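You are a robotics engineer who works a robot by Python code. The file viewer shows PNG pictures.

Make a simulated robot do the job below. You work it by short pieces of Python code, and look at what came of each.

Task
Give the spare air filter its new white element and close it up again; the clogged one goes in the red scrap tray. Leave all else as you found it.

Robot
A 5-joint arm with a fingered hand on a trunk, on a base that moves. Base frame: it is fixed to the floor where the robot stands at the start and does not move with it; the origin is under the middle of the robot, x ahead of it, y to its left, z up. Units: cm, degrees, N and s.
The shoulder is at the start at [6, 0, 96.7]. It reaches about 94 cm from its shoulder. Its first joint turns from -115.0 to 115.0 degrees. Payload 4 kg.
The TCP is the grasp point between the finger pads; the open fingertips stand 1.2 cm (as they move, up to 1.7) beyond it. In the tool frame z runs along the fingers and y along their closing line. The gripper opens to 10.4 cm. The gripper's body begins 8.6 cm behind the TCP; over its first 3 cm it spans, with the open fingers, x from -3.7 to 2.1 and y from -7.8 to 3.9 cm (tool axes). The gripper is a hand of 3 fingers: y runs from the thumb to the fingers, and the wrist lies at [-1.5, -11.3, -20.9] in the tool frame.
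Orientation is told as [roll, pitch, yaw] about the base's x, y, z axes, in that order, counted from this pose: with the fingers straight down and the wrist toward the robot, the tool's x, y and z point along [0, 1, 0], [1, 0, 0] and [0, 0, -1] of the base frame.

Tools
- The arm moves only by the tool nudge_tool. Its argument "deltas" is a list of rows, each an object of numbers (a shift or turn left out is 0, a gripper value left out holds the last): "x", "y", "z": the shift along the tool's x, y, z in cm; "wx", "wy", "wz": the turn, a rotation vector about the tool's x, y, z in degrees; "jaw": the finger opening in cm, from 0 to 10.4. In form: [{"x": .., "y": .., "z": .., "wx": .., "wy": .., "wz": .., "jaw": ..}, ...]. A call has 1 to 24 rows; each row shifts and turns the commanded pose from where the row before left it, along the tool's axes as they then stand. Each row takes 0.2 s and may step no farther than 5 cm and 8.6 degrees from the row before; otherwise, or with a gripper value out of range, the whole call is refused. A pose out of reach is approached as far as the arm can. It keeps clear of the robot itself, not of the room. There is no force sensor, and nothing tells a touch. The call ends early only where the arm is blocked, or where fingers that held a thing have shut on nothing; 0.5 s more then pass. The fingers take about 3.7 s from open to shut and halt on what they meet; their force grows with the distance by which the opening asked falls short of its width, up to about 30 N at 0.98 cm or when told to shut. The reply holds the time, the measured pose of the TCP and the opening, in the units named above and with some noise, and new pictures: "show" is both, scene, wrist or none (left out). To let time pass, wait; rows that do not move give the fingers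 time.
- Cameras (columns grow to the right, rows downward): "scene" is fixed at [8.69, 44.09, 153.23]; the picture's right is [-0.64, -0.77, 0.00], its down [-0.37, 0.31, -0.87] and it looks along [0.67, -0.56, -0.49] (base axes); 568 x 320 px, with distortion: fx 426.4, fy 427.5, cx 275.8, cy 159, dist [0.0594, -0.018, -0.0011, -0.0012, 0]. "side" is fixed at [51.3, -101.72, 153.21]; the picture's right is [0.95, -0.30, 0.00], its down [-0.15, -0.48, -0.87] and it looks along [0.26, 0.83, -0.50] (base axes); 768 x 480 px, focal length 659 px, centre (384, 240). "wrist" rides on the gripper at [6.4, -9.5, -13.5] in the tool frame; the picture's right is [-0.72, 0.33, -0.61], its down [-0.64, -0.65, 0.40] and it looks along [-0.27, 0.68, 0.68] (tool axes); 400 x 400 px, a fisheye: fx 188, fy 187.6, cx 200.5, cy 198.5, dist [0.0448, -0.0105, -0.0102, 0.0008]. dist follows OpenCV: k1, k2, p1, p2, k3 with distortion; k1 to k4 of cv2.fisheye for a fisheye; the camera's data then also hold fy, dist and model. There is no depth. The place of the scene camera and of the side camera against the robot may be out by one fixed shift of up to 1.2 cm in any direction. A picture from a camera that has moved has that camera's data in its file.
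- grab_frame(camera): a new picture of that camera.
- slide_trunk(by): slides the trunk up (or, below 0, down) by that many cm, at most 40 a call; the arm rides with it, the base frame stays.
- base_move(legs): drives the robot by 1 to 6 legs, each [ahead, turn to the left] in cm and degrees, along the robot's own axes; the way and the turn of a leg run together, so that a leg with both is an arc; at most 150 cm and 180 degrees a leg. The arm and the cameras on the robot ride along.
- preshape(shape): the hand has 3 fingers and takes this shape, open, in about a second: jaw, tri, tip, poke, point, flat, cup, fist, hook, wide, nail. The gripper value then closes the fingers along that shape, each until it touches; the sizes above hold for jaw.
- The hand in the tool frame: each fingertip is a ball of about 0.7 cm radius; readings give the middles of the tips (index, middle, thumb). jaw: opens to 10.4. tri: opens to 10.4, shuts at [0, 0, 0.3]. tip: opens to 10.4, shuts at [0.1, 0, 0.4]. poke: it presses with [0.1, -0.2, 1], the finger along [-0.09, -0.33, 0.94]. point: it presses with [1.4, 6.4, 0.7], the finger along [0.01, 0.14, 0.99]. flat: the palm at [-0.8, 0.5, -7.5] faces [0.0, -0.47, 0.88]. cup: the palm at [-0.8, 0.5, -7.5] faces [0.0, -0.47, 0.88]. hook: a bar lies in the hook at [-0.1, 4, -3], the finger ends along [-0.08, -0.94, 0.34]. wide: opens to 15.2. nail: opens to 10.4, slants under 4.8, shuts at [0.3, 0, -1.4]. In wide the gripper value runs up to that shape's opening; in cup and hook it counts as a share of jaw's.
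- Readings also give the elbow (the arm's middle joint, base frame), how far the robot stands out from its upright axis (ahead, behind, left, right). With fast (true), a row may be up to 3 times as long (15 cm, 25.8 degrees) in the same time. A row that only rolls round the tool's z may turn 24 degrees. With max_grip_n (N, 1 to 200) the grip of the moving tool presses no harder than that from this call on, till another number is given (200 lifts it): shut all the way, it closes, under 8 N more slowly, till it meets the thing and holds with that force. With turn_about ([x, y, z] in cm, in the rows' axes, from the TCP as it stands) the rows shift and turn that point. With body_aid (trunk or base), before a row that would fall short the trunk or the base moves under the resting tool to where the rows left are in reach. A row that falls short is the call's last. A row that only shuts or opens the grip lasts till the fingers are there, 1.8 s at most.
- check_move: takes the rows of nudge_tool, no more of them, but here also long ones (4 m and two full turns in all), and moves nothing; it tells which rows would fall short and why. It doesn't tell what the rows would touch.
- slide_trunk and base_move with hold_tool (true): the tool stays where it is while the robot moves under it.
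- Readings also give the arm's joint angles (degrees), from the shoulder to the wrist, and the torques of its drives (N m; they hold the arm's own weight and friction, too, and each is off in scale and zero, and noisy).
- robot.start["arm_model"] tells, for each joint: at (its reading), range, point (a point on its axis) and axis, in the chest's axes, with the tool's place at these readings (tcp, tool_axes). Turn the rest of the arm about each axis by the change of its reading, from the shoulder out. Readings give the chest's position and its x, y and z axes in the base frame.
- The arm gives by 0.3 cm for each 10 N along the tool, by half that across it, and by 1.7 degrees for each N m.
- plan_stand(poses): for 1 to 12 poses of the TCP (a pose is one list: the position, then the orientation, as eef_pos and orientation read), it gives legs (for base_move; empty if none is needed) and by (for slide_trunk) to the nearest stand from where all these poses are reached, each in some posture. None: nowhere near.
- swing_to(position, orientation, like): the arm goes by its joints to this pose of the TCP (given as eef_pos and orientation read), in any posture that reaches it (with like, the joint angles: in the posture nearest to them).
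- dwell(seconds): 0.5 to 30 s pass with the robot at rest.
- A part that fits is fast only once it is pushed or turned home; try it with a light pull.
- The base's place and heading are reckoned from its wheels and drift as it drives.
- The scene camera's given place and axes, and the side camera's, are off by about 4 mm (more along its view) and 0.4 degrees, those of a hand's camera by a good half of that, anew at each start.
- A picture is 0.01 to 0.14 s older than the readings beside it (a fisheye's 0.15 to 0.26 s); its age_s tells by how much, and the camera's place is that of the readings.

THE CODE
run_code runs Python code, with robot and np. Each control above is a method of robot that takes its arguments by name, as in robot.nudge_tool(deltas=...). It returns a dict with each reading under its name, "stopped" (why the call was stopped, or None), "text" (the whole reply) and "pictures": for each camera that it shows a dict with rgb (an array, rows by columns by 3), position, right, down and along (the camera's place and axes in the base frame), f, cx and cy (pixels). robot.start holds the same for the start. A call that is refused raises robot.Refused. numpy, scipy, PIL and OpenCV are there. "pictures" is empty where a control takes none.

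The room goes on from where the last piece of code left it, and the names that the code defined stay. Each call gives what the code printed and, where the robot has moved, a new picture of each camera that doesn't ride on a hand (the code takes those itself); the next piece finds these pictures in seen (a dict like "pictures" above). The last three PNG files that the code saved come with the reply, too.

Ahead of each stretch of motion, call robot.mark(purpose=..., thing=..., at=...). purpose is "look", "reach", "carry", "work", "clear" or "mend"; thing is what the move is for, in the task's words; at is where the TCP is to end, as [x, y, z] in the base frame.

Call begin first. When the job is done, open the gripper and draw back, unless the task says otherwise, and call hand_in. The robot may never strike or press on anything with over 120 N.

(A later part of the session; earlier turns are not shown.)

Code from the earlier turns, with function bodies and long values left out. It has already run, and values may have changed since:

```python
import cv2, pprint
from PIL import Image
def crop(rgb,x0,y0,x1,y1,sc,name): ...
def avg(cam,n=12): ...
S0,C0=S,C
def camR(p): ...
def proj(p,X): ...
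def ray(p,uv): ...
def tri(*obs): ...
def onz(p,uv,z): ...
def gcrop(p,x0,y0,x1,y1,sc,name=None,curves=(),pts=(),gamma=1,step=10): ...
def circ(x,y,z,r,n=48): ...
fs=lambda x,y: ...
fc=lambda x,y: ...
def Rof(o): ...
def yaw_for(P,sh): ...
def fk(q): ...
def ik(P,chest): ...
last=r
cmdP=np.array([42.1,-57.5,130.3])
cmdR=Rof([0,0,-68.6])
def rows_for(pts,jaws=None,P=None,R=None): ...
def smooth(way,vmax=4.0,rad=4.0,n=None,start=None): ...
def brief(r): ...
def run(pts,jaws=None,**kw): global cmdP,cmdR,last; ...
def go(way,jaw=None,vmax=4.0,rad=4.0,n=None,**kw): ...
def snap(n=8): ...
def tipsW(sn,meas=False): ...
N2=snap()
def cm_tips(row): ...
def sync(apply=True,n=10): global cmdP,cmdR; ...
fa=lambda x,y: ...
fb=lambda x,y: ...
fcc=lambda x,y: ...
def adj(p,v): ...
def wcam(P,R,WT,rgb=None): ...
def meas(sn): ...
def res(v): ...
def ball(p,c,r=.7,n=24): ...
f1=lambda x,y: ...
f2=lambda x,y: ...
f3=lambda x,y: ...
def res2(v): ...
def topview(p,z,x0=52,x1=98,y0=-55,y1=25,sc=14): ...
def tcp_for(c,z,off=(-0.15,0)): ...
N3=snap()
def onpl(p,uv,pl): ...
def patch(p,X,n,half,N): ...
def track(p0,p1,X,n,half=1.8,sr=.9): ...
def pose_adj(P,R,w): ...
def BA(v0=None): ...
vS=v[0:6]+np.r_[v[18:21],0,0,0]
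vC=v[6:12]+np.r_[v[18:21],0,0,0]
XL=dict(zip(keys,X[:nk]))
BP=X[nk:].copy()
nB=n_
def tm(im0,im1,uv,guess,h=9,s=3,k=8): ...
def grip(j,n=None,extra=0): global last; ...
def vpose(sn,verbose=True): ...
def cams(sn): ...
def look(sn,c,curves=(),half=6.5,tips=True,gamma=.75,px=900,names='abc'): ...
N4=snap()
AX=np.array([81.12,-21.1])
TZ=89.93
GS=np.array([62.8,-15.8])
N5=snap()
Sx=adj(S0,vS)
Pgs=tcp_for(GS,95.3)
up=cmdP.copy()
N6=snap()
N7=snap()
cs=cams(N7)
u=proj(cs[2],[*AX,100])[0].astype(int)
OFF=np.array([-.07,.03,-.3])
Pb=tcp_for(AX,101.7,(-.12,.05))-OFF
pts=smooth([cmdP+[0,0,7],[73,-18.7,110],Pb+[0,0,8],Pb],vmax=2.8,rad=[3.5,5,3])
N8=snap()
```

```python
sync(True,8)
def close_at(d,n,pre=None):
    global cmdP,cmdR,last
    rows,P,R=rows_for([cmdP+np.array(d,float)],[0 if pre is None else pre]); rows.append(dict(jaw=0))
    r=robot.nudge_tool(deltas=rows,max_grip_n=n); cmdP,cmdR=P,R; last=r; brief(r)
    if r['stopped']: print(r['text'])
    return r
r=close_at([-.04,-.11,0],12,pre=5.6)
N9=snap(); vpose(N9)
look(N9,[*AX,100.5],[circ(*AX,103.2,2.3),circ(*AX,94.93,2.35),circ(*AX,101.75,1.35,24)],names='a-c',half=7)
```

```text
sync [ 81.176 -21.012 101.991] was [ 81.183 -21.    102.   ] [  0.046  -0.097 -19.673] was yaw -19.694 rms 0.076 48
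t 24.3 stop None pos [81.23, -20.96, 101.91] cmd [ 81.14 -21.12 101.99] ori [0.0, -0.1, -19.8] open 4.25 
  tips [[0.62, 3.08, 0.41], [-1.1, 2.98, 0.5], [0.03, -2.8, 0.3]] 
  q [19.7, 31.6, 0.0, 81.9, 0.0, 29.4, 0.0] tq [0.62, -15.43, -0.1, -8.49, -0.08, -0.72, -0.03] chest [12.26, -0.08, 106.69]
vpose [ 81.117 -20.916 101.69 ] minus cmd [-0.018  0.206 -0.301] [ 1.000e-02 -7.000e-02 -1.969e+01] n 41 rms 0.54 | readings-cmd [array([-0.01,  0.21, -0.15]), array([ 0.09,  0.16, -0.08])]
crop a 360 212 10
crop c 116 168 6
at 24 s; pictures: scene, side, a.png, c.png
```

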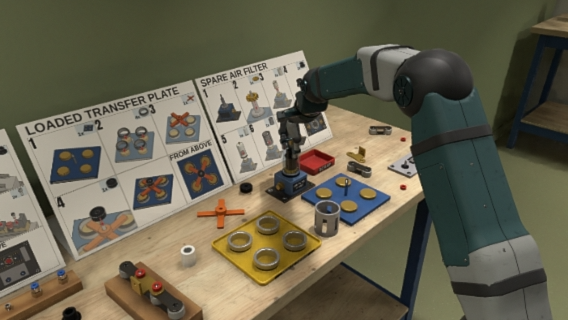

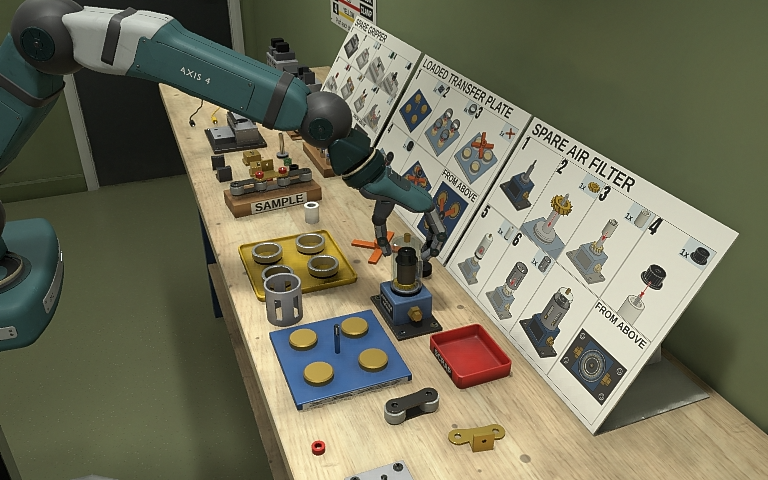

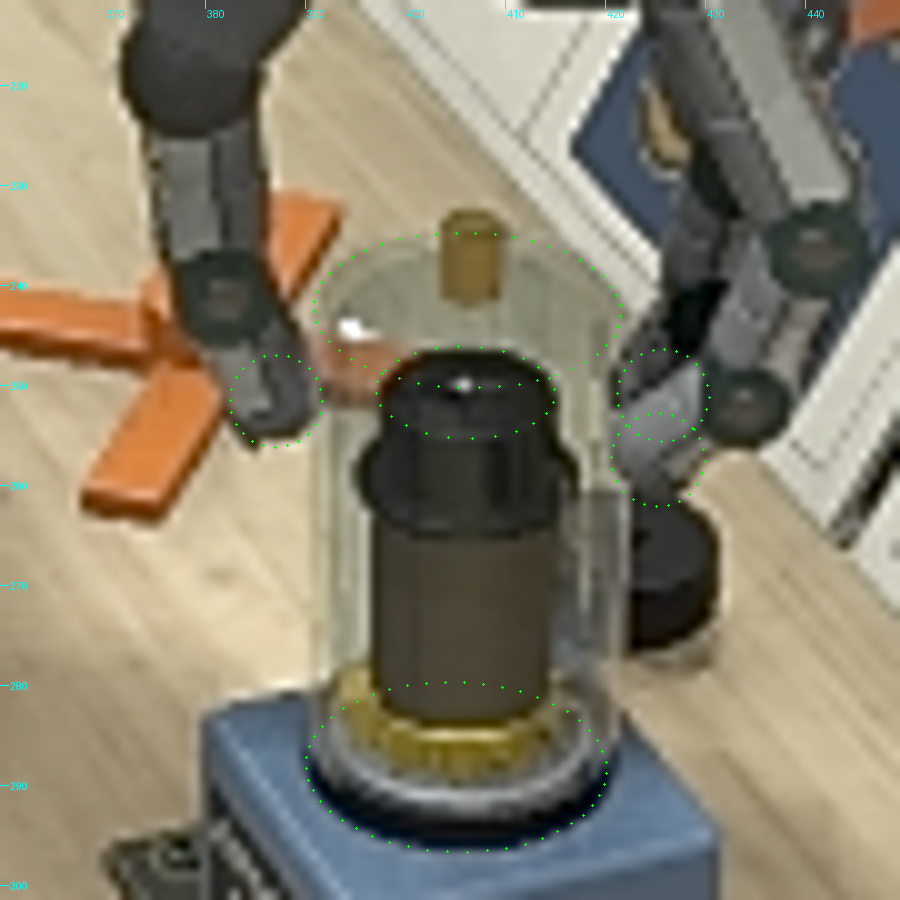

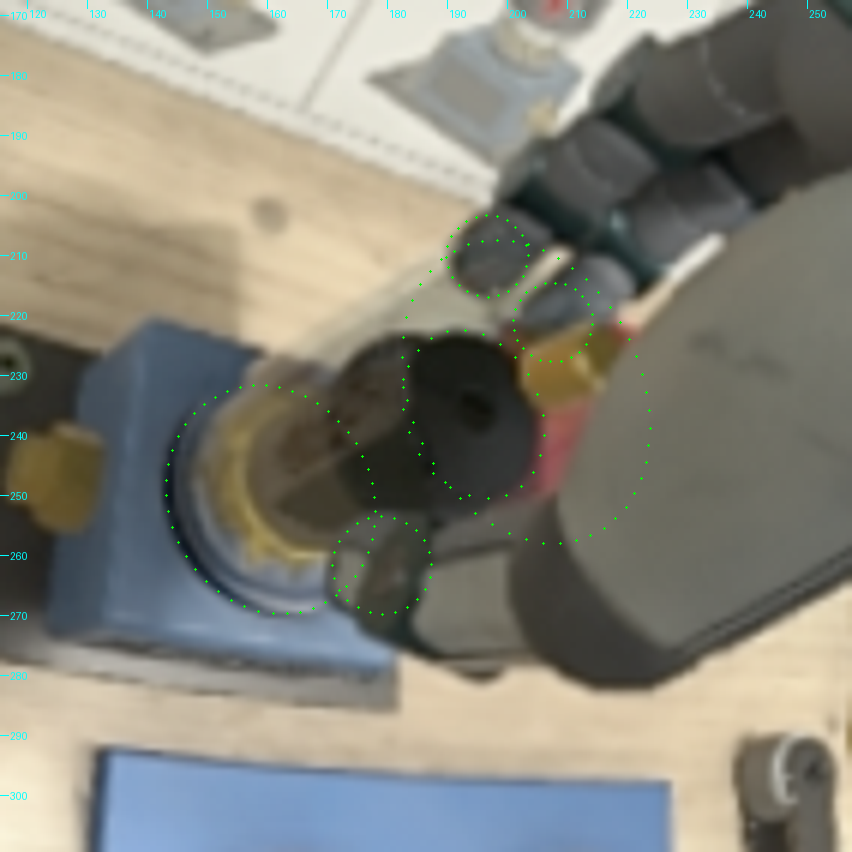

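```python
BS=np.array([72.6,-14.3]); Pb0=cmdP.copy()
robot.mark(purpose='carry',thing='clear bowl, off the filter to a free spot on the bench',at=tcp_for(BS,96.9).tolist())
r=go([Pb0+[0,.08,1.5]],n=5)
N10=snap(); vpose(N10)
look(N10,[*AX,100.5],[circ(*AX,104.7,2.3),circ(*AX,96.43,2.35)],names='a-c',half=7.5,tips=False)
```

```text
t 25.6 stop None pos [81.21, -20.93, 103.02] cmd [ 81.14 -21.04 103.49] ori [-0.2, 0.1, -19.7] open 4.09 
  tips [[0.57, 2.89, 0.4], [-1.08, 2.87, 0.44], [0.13, -2.85, 0.28]] 
  q [19.7, 31.1, 0.0, 80.8, 0.0, 31.2, -0.1] tq [2.05, -23.79, -0.09, -14.39, -0.09, -2.48, 0.01] chest [12.27, -0.05, 106.61]
vpose [ 81.183 -20.954 102.497] minus cmd [ 0.047  0.088 -0.993] [ -0.04   0.2  -19.67] n 41 rms 0.56 | readings-cmd [array([ 0.11, -0.04, -0.41]), array([ 0.07,  0.11, -0.47])]
crop a 356 208 9
crop c 109 168 6
at 26 s; pictures: scene, side, a.png, c.png
```

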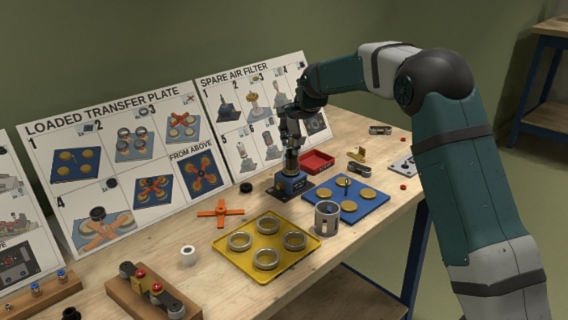

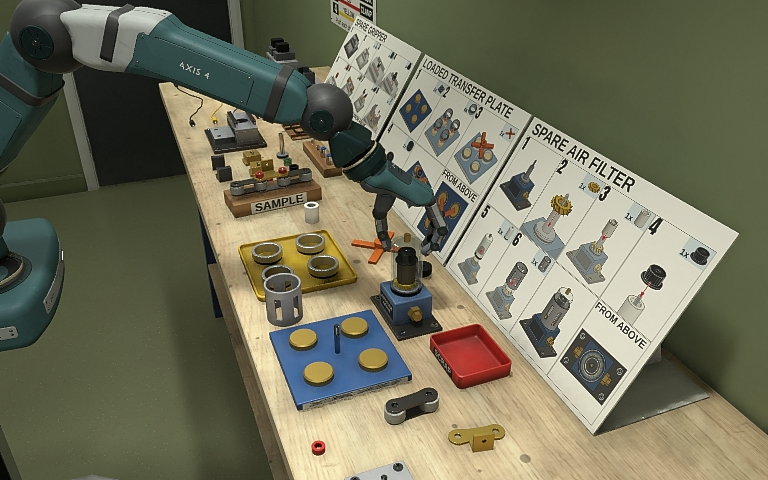

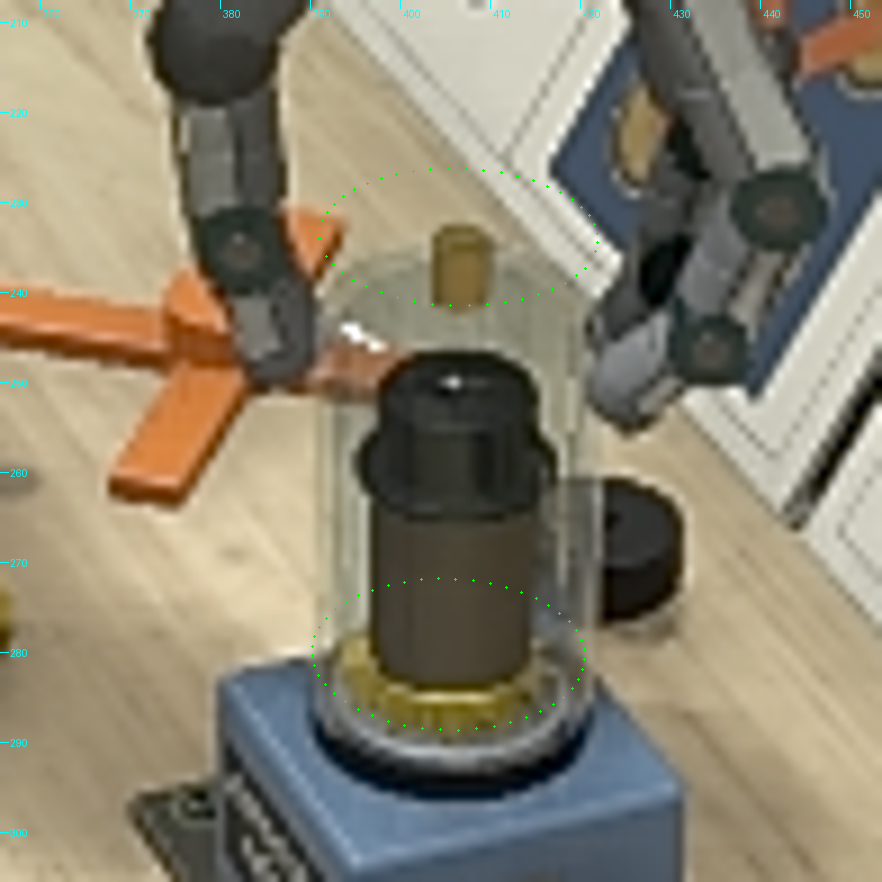

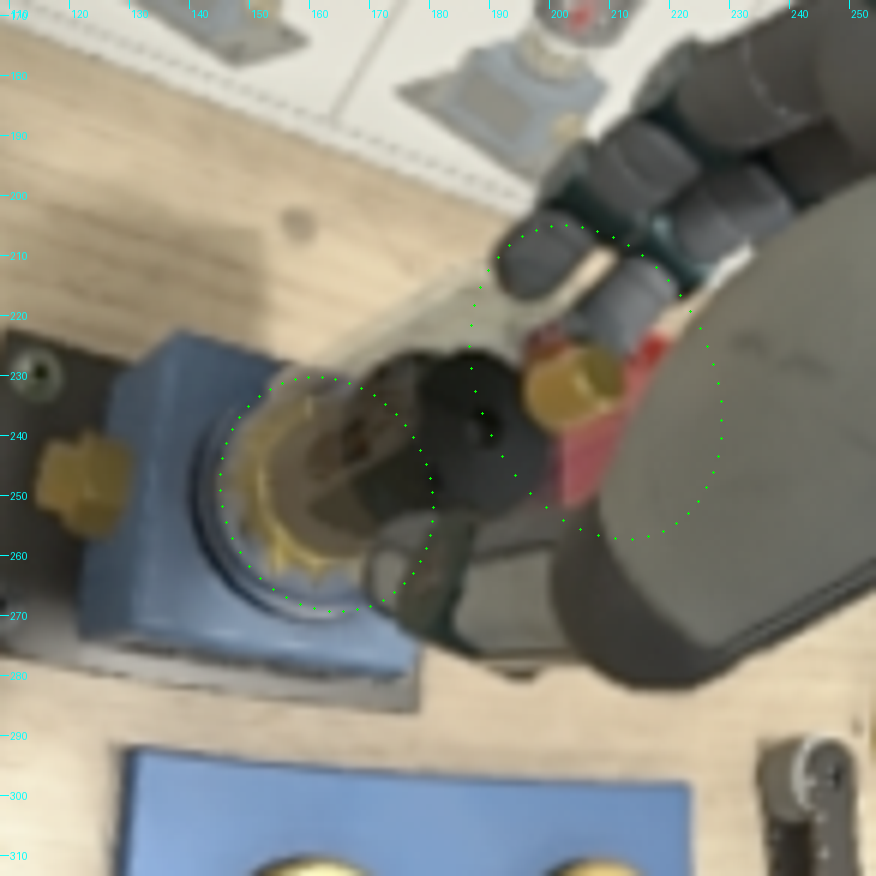

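```python
c0=BP.mean(0); ex=np.cross([0,0,1.],nB); ex/=np.linalg.norm(ex); ex*=-np.sign(ex[1]); ey=np.cross(nB,ex); ey*=-np.sign(ey[2])
def rect(p,org,w,h,sc):
    A,B=np.meshgrid(np.arange(0,w,1/sc),np.arange(0,h,1/sc)); uv=proj(p,org+A.reshape(-1,1)*ex+B.reshape(-1,1)*ey).astype(np.float32)
    return cv2.remap(p['rgb'].astype(np.float32),uv[:,0].reshape(A.shape),uv[:,1].reshape(A.shape),cv2.INTER_LANCZOS4)
org=XL['bTL']-nB*((XL['bTL']-c0)@nB)+ey*3
I=np.mean([rect(cams(s)[2],org,22,27,40) for s in (N2,N3,N4,N5,N8,N9,N10)],0)
I=I+1.6*(I-cv2.GaussianBlur(I,(0,0),5)); Image.fromarray(np.clip(I*1.15,0,255).astype(np.uint8)).save('a.png')
a=N9['S']['rgb'].astype(float); b=N10['S']['rgb'].astype(float)
print(tm(N9['S']['rgb'],N10['S']['rgb'],(406.5,237),(406.5,237),5,2,16),tm(N9['S']['rgb'],N10['S']['rgb'],(405,293),(405,293),6,2,16))
im=Image.new('RGB',(1400,700)); im.paste(gcrop(N9['S'],380,255,430,305,14,gamma=.6),(0,0)); im.paste(gcrop(N10['S'],380,255,430,305,14,gamma=.6),(700,0)); im.save('b.png')
def jac(q):
    J=[];p0,R=fk(q)
    for i in (0,1,3,5,6):
        qq=list(q); qq[i]+=.01; J.append((fk(qq)[0]-p0)/np.radians(.01)/100)
    return np.array(J)
def force(r,r0):
    J=jac(r['joint angles']); dt=(np.array(r['joint torques'])-r0['joint torques'])[[0,1,3,5,6]]; w=1/np.array([.4,.4,.3,.08,.05])
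    return np.linalg.lstsq(J*w[:,None],dt*w,rcond=None)[0].round(1)
print('force by hand',force(N10['r'],N8['r']))
```

```text
(array([0., 0.]), np.float32(0.98646367)) (array([0., 0.]), np.float32(0.9997571))
force by hand [ 0.7 -2.6 12.5]
at 26 s; pictures: a.png, b.png
```

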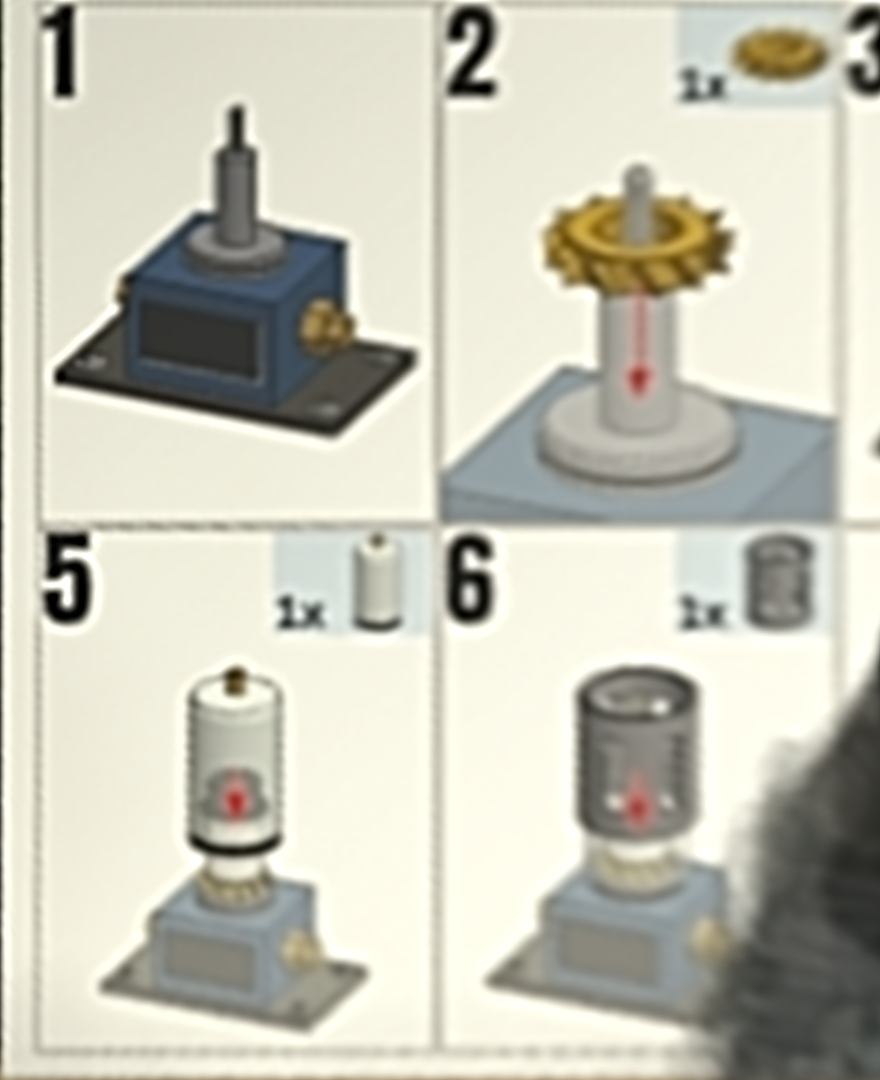

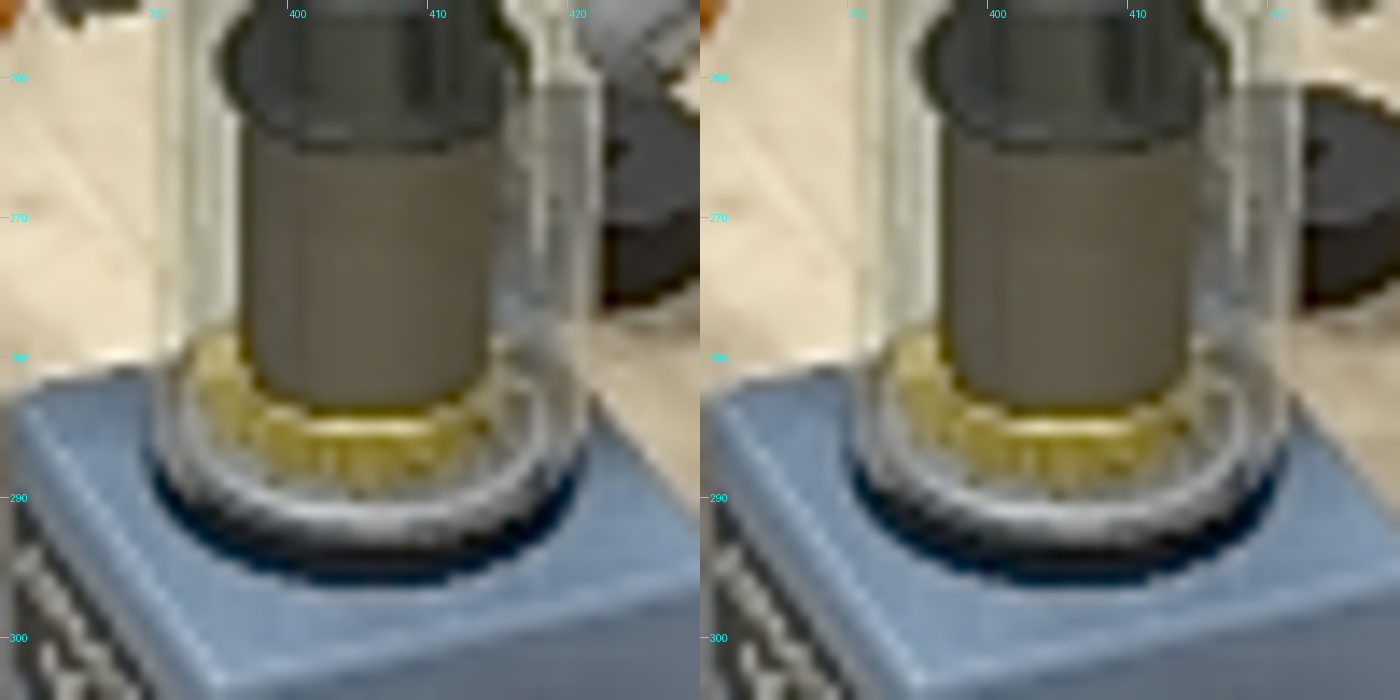

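```python
Pb1=np.array([81.15,-20.98,100.9])
robot.mark(purpose='mend',thing='clear bowl (grip slid; take it lower and firmer)',at=Pb1.tolist())
pts=[cmdP+[0,0,-.4],cmdP+[0,0,-.5],cmdP+[0,0,-.6]]; pts+=list(smooth([Pb1],n=4,start=pts[-1]))
r=run(pts,[5.6]*len(pts))
Rfree=dict(r)
r=grip(0,30)
N11=snap(); vpose(N11); print(force(r,Rfree))
look(N11,[*AX,100.5],[circ(*AX,103.2,2.3),circ(*AX,94.93,2.35)],names='a-c',half=7.5)
```

```text
t 27.3 stop None pos [81.3, -20.93, 100.94] cmd [ 81.15 -20.98 100.9 ] ori [-0.1, 0.0, -19.7] open 5.6 
  tips [[0.54, 3.54, 0.36], [-1.06, 3.54, 0.37], [0.01, -3.61, 0.32]] 
  q [19.7, 32.3, 0.0, 82.5, 0.0, 28.2, 0.0] tq [0.38, -15.83, -0.03, -7.9, -0.11, -0.77, -0.07] chest [12.19, 0.0, 106.51]
t 28.8 stop None pos [81.33, -20.95, 100.94] cmd [ 81.15 -20.98 100.9 ] ori [-0.1, 0.0, -19.7] open 3.77 
  tips [[0.74, 2.78, 0.37], [-1.24, 2.88, 0.41], [0.1, -2.83, 0.31]] 
  q [19.7, 32.3, 0.0, 82.5, 0.0, 28.2, 0.0] tq [1.4, -15.27, -0.25, -7.8, -0.11, -0.06, -0.11] chest [12.23, 0.01, 106.51]
vpose [ 81.184 -20.936 100.613] minus cmd [ 0.034  0.044 -0.287] [-1.00e-02 -4.00e-02 -1.97e+01] n 38 rms 0.5 | readings-cmd [array([ 0.  ,  0.13, -0.05]), array([0.18, 0.03, 0.04])]
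[-3.5 -0.2  0.3]
crop a 356 208 9
crop c 114 158 5
at 29 s; pictures: scene, side, a.png, c.png
```

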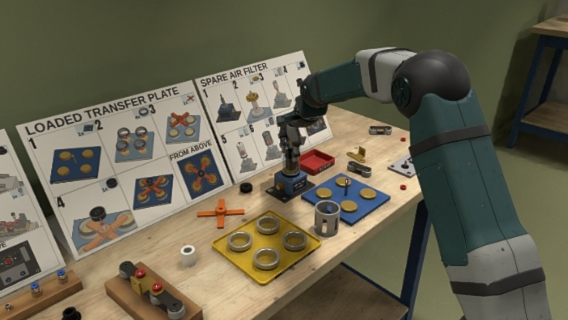

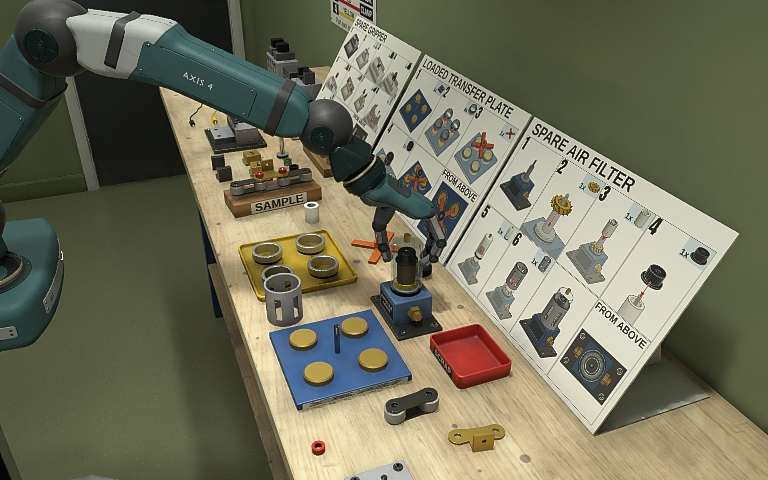

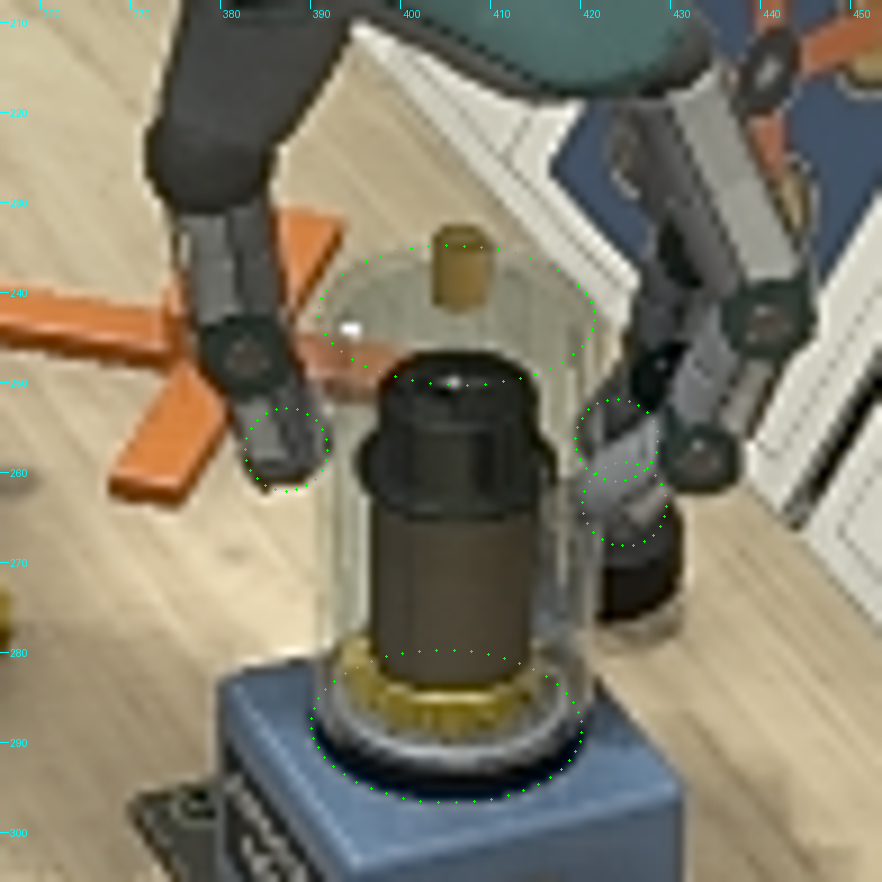

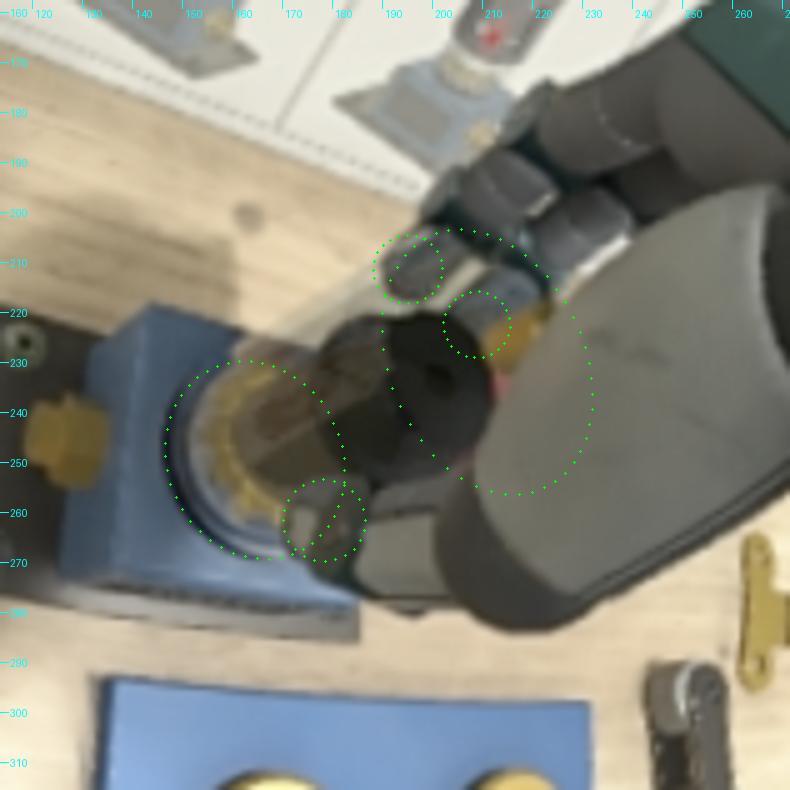

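```python
robot.mark(purpose='work',thing='clear bowl (pull it off its seal)',at=(Pb1+[0,0,2]).tolist())
r=go([Pb1+[0.02,0.03,1.9]],n=7); print(force(r,Rfree))
N12=snap(); vpose(N12)
look(N12,[*AX,100.5],[circ(*AX,105.1,2.3),circ(*AX,96.83,2.35)],names='abc',half=7.5,tips=False)
```

```text
t 30.3 stop None pos [81.15, -20.92, 101.55] cmd [ 81.17 -20.95 102.8 ] ori [0.0, 0.5, -19.8] open 3.41 
  tips [[0.74, 2.78, 0.37], [-1.15, 2.77, 0.49], [0.1, -2.83, 0.31]] 
  q [19.7, 31.8, 0.0, 81.8, 0.0, 29.8, 0.0] tq [0.27, -32.52, -0.22, -18.99, -0.14, -3.99, 0.18] chest [12.33, -0.04, 106.54]
[ 2.  -0.5 24.4]
vpose [ 81.163 -20.937 100.928] minus cmd [-0.007  0.013 -1.872] [ 1.000e-02  7.600e-01 -1.971e+01] n 38 rms 0.63 | readings-cmd [array([ 0.05, -0.06, -1.15]), array([-0.02,  0.03, -1.25])]
crop a 356 208 9
crop b 262 126 16
crop c 113 159 5
at 30 s; pictures: scene, side, a.png, b.png, c.png
```

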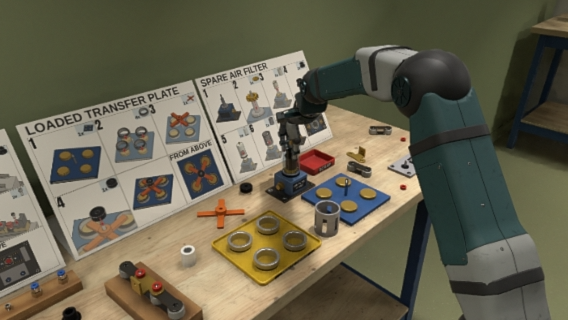

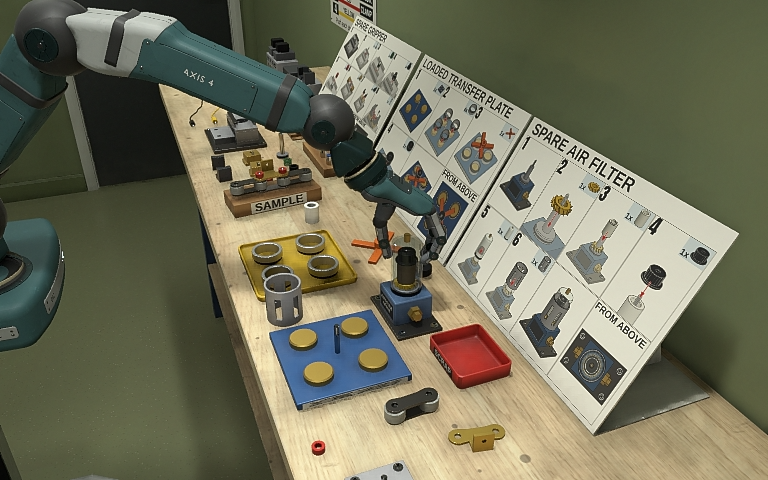

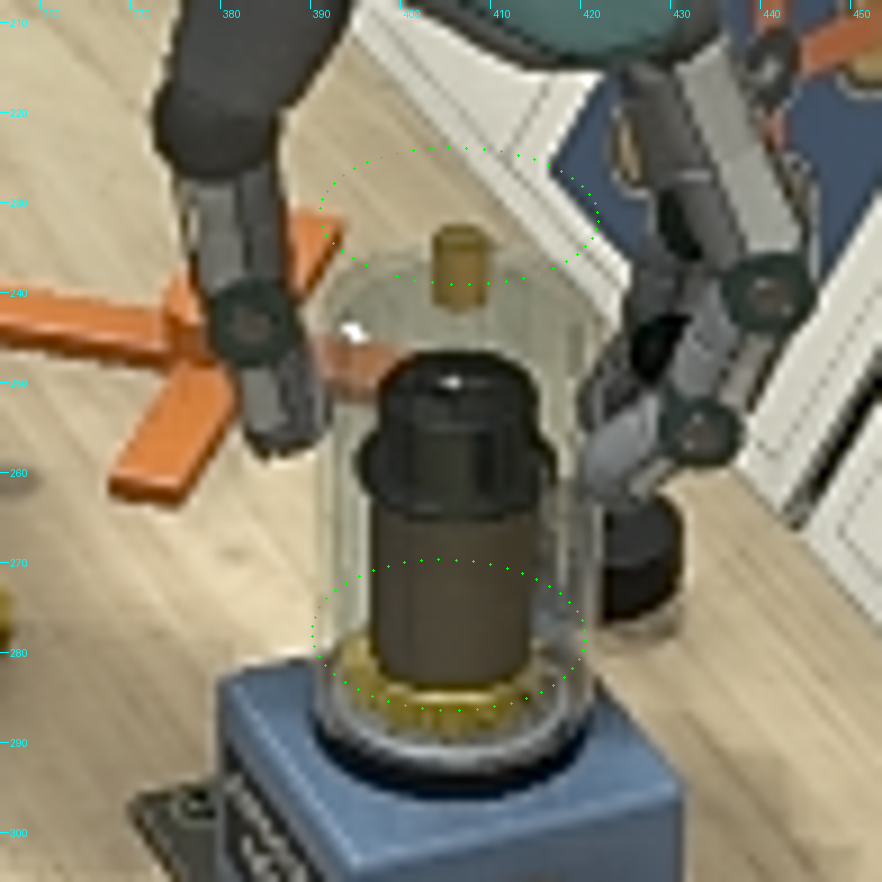

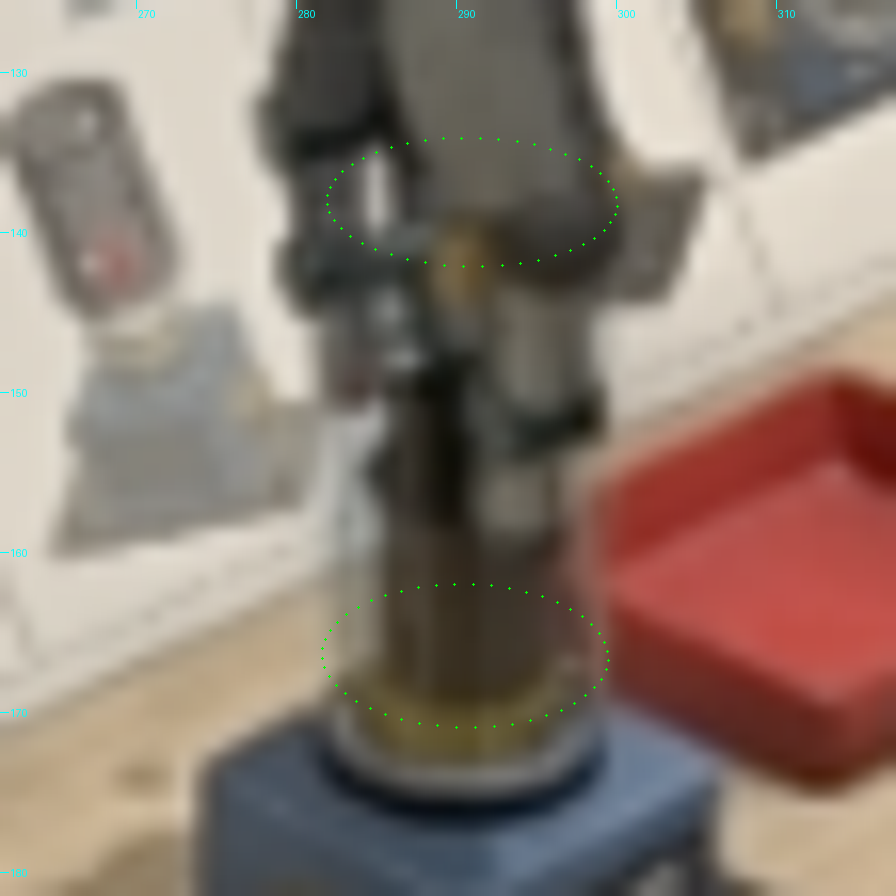

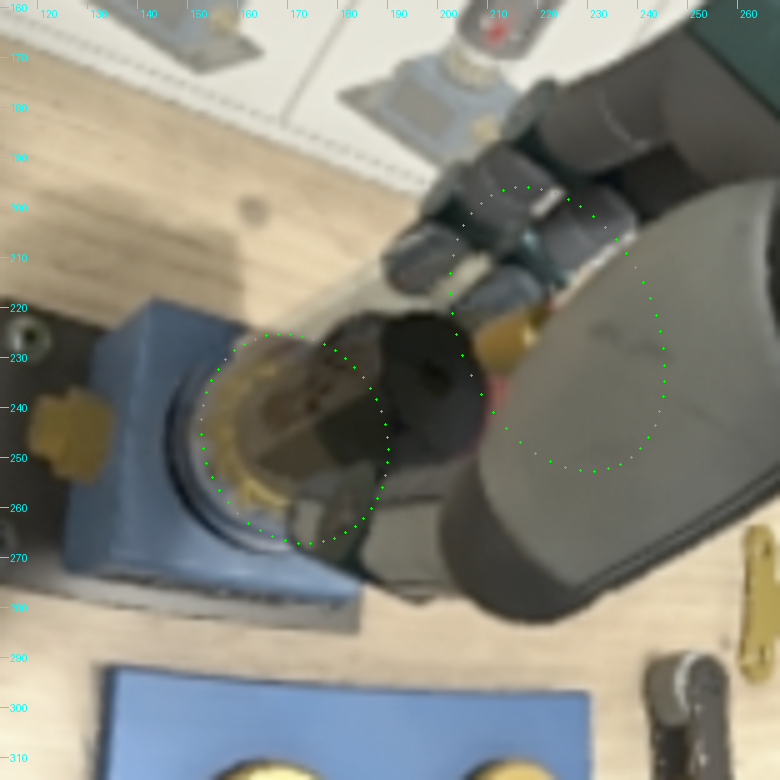

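```python
org2=XL['bTL']-nB*((XL['bTL']-c0)@nB)-ex*44
def sharp(I,a=1.5,s=4): return Image.fromarray(np.clip((I+a*(I-cv2.GaussianBlur(I,(0,0),s)))*1.1,0,255).astype(np.uint8))
I=np.mean([rect(cams(s)[2],org2,44,31,30) for s in (N6,N7)],0); sharp(I).save('a.png')
sharp(rect(adj(C0,vC),org2,44,31,30)).save('b.png')
sharp(rect(adj(S0,vS),org2-ex*44,44,31,30),.5).save('c.png')
print(tm(N11['S']['rgb'],N12['S']['rgb'],(406.5,237),(406.5,237),5,2,16),tm(N11['S']['rgb'],N12['S']['rgb'],(405,293),(405,293),6,2,16))
print(last['text'])
```

```text
(array([0., 0.]), np.float32(0.9822427)) (array([0., 0.]), np.float32(0.99979687))
time_s: 30.3
eef_pos: [81.15, -20.92, 101.55]
orientation: [0.0, 0.5, -19.8]
opening: 3.41
shape: jaw
fingertips: [[0.74, 2.78, 0.37], [-1.15, 2.77, 0.49], [0.1, -2.83, 0.31]]
joint angles: [19.7, 31.8, 0.0, 81.8, 0.0, 29.8, 0.0]
joint torques: [0.27, -32.52, -0.22, -18.99, -0.14, -3.99, 0.18]
elbow: [37.87, -7.13, 133.65]
joints allow a turn about the tool's z of: [0.0, 0.0]
trunk travel left (down, up): [-58.0, 41.0]
robot x, y, heading: [12.19, -0.13, 0.0]
stands out: [74.9, 28.6, 32.6, 32.6]
chest position: [12.33, -0.04, 106.54]
chest axes: [[1.0, 0.0006, -0.0023], [-0.0006, 1.0, 0.0005], [0.0023, -0.0005, 1.0]]
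at 30 s; pictures: a.png, b.png, c.png
```

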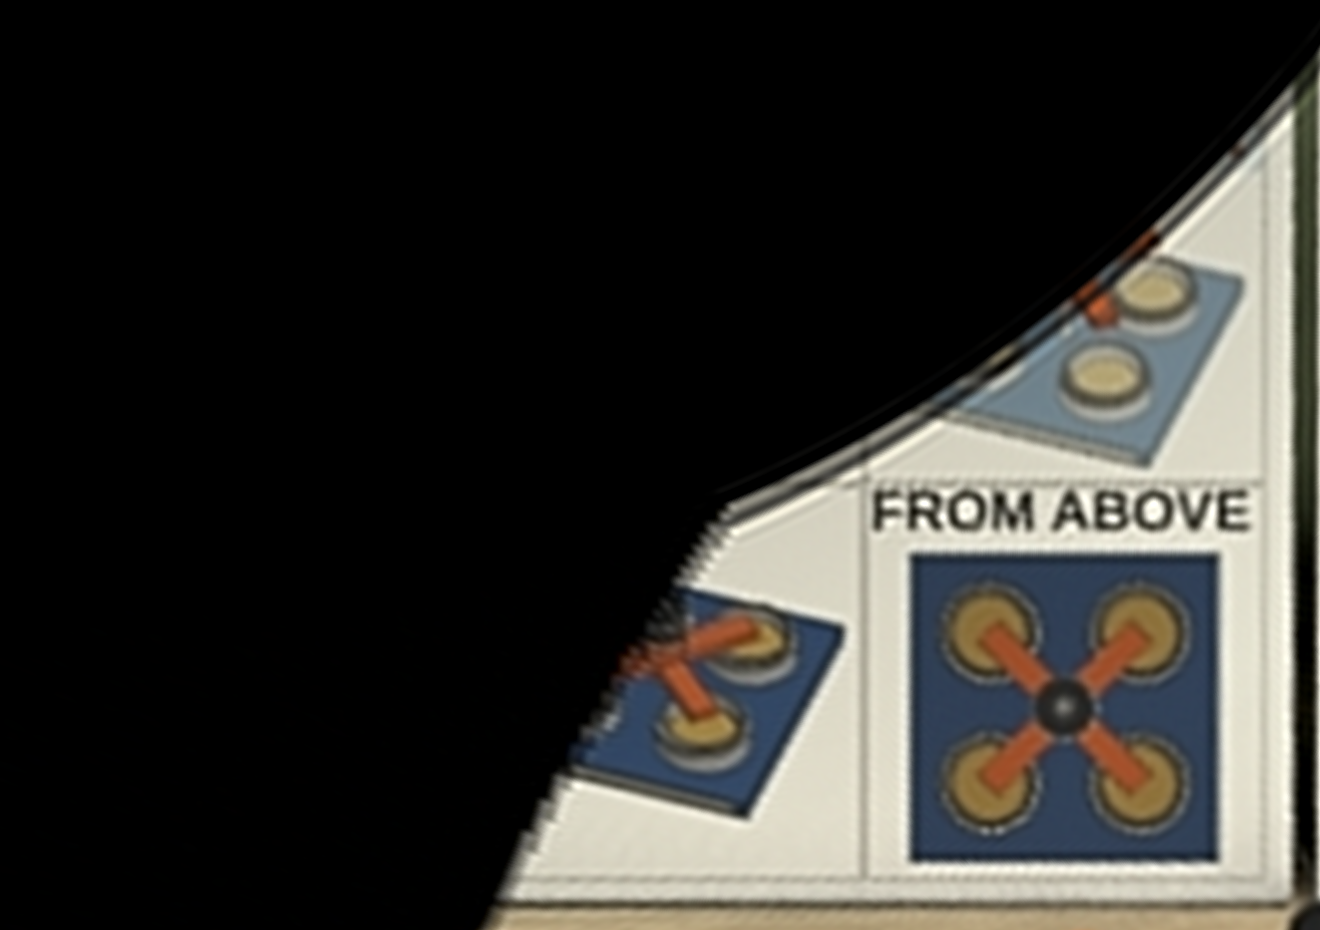

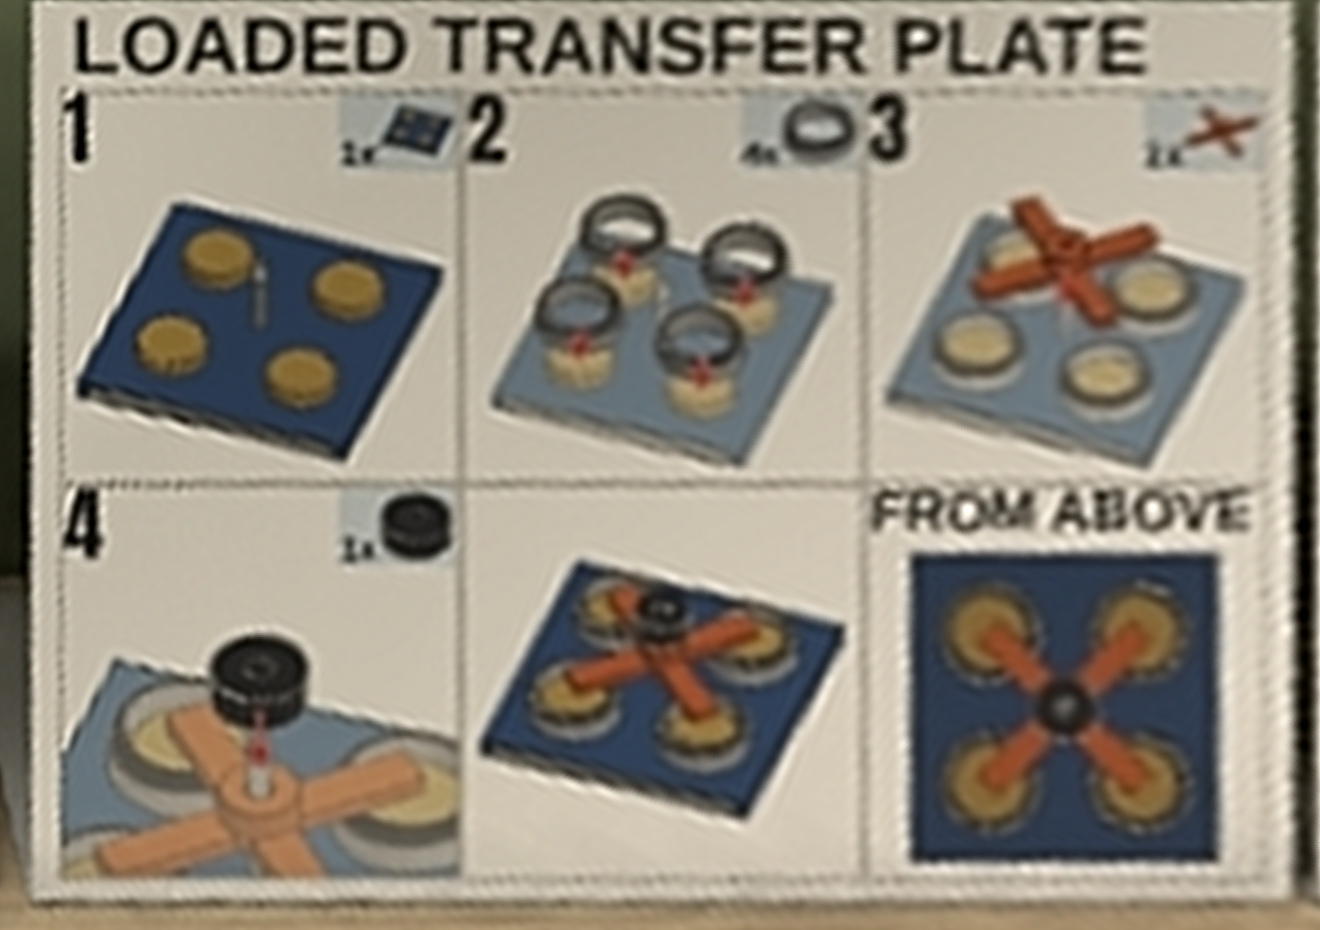

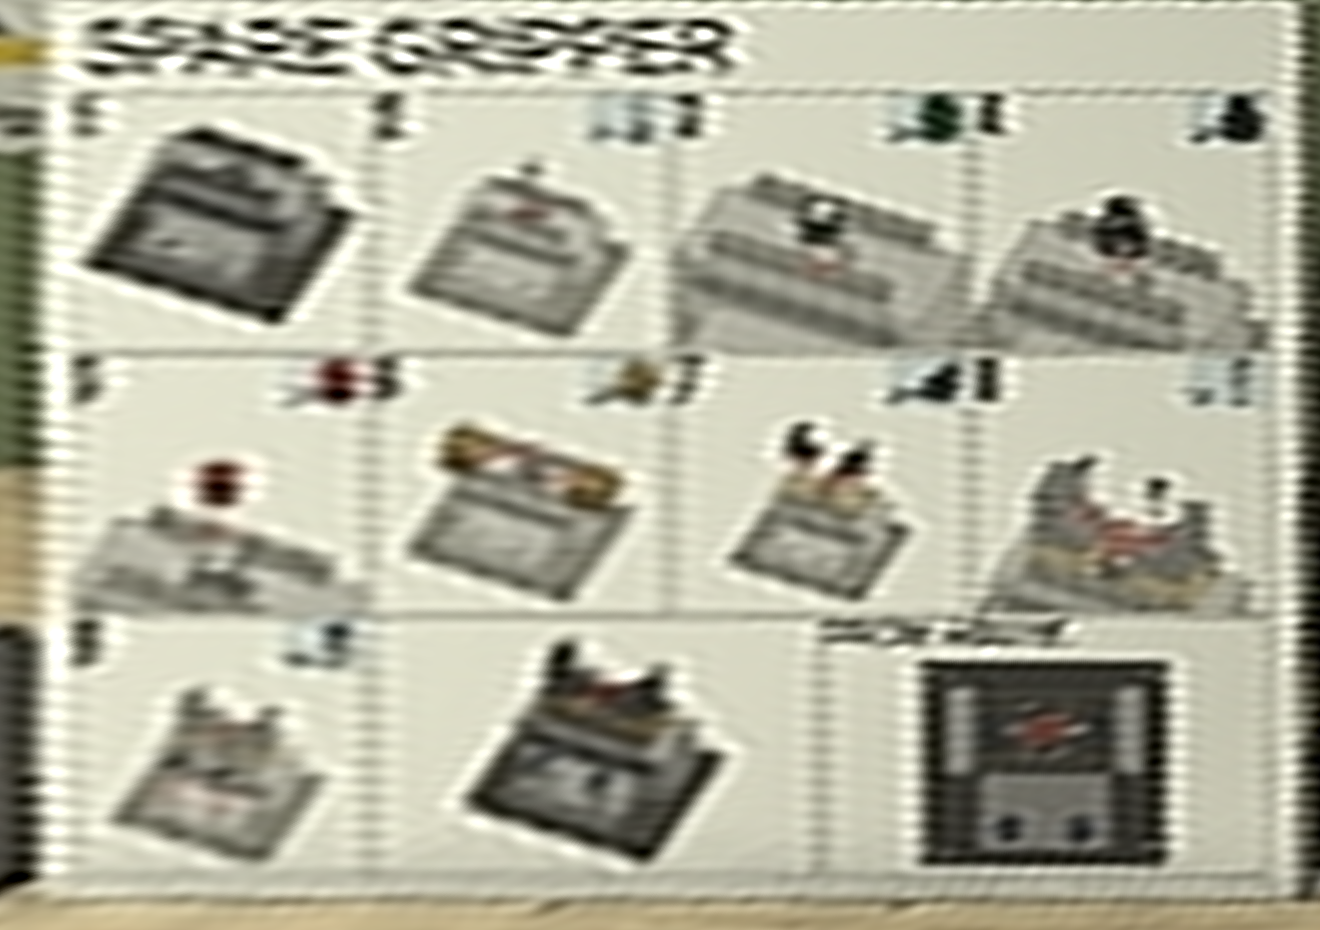

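```python
r=run([cmdP.copy()]*3,max_grip_n=200); print(force(r,Rfree))
N13=snap(); vpose(N13)
print(tm(N11['S']['rgb'],N13['S']['rgb'],(406.5,237),(406.5,237),5,2,16),tm(N11['S']['rgb'],N13['S']['rgb'],(405,293),(405,293),6,2,16))
look(N13,[*AX,100.5],[circ(*AX,103.2,2.3),circ(*AX,94.93,2.35)],names='a-c',half=7.5,tips=False)
```

```text
t 31.1 stop None pos [81.23, -20.82, 101.84] cmd [ 81.17 -20.95 102.8 ] ori [0.0, 0.3, -19.7] open 3.3 
  tips [[0.7, 2.72, 0.38], [-1.15, 2.77, 0.49], [0.1, -2.83, 0.31]] 
  q [19.7, 31.6, 0.0, 81.8, 0.0, 29.8, 0.0] tq [1.68, -32.82, 0.01, -20.78, -0.07, -4.58, 0.09] chest [12.33, -0.03, 106.55]
[ 3.5 -3.5 25.3]
vpose [ 81.256 -20.893 101.476] minus cmd [ 0.086  0.057 -1.324] [  0.03   0.28 -19.69] n 40 rms 0.54 | readings-cmd [array([ 0.2 , -0.04, -1.03]), array([ 0.06,  0.13, -0.96])]
(array([0., 0.]), np.float32(0.9826473)) (array([0., 0.]), np.float32(0.9997842))
crop a 356 208 9
crop c 111 163 5
at 31 s; pictures: scene, side, a.png, c.png
```

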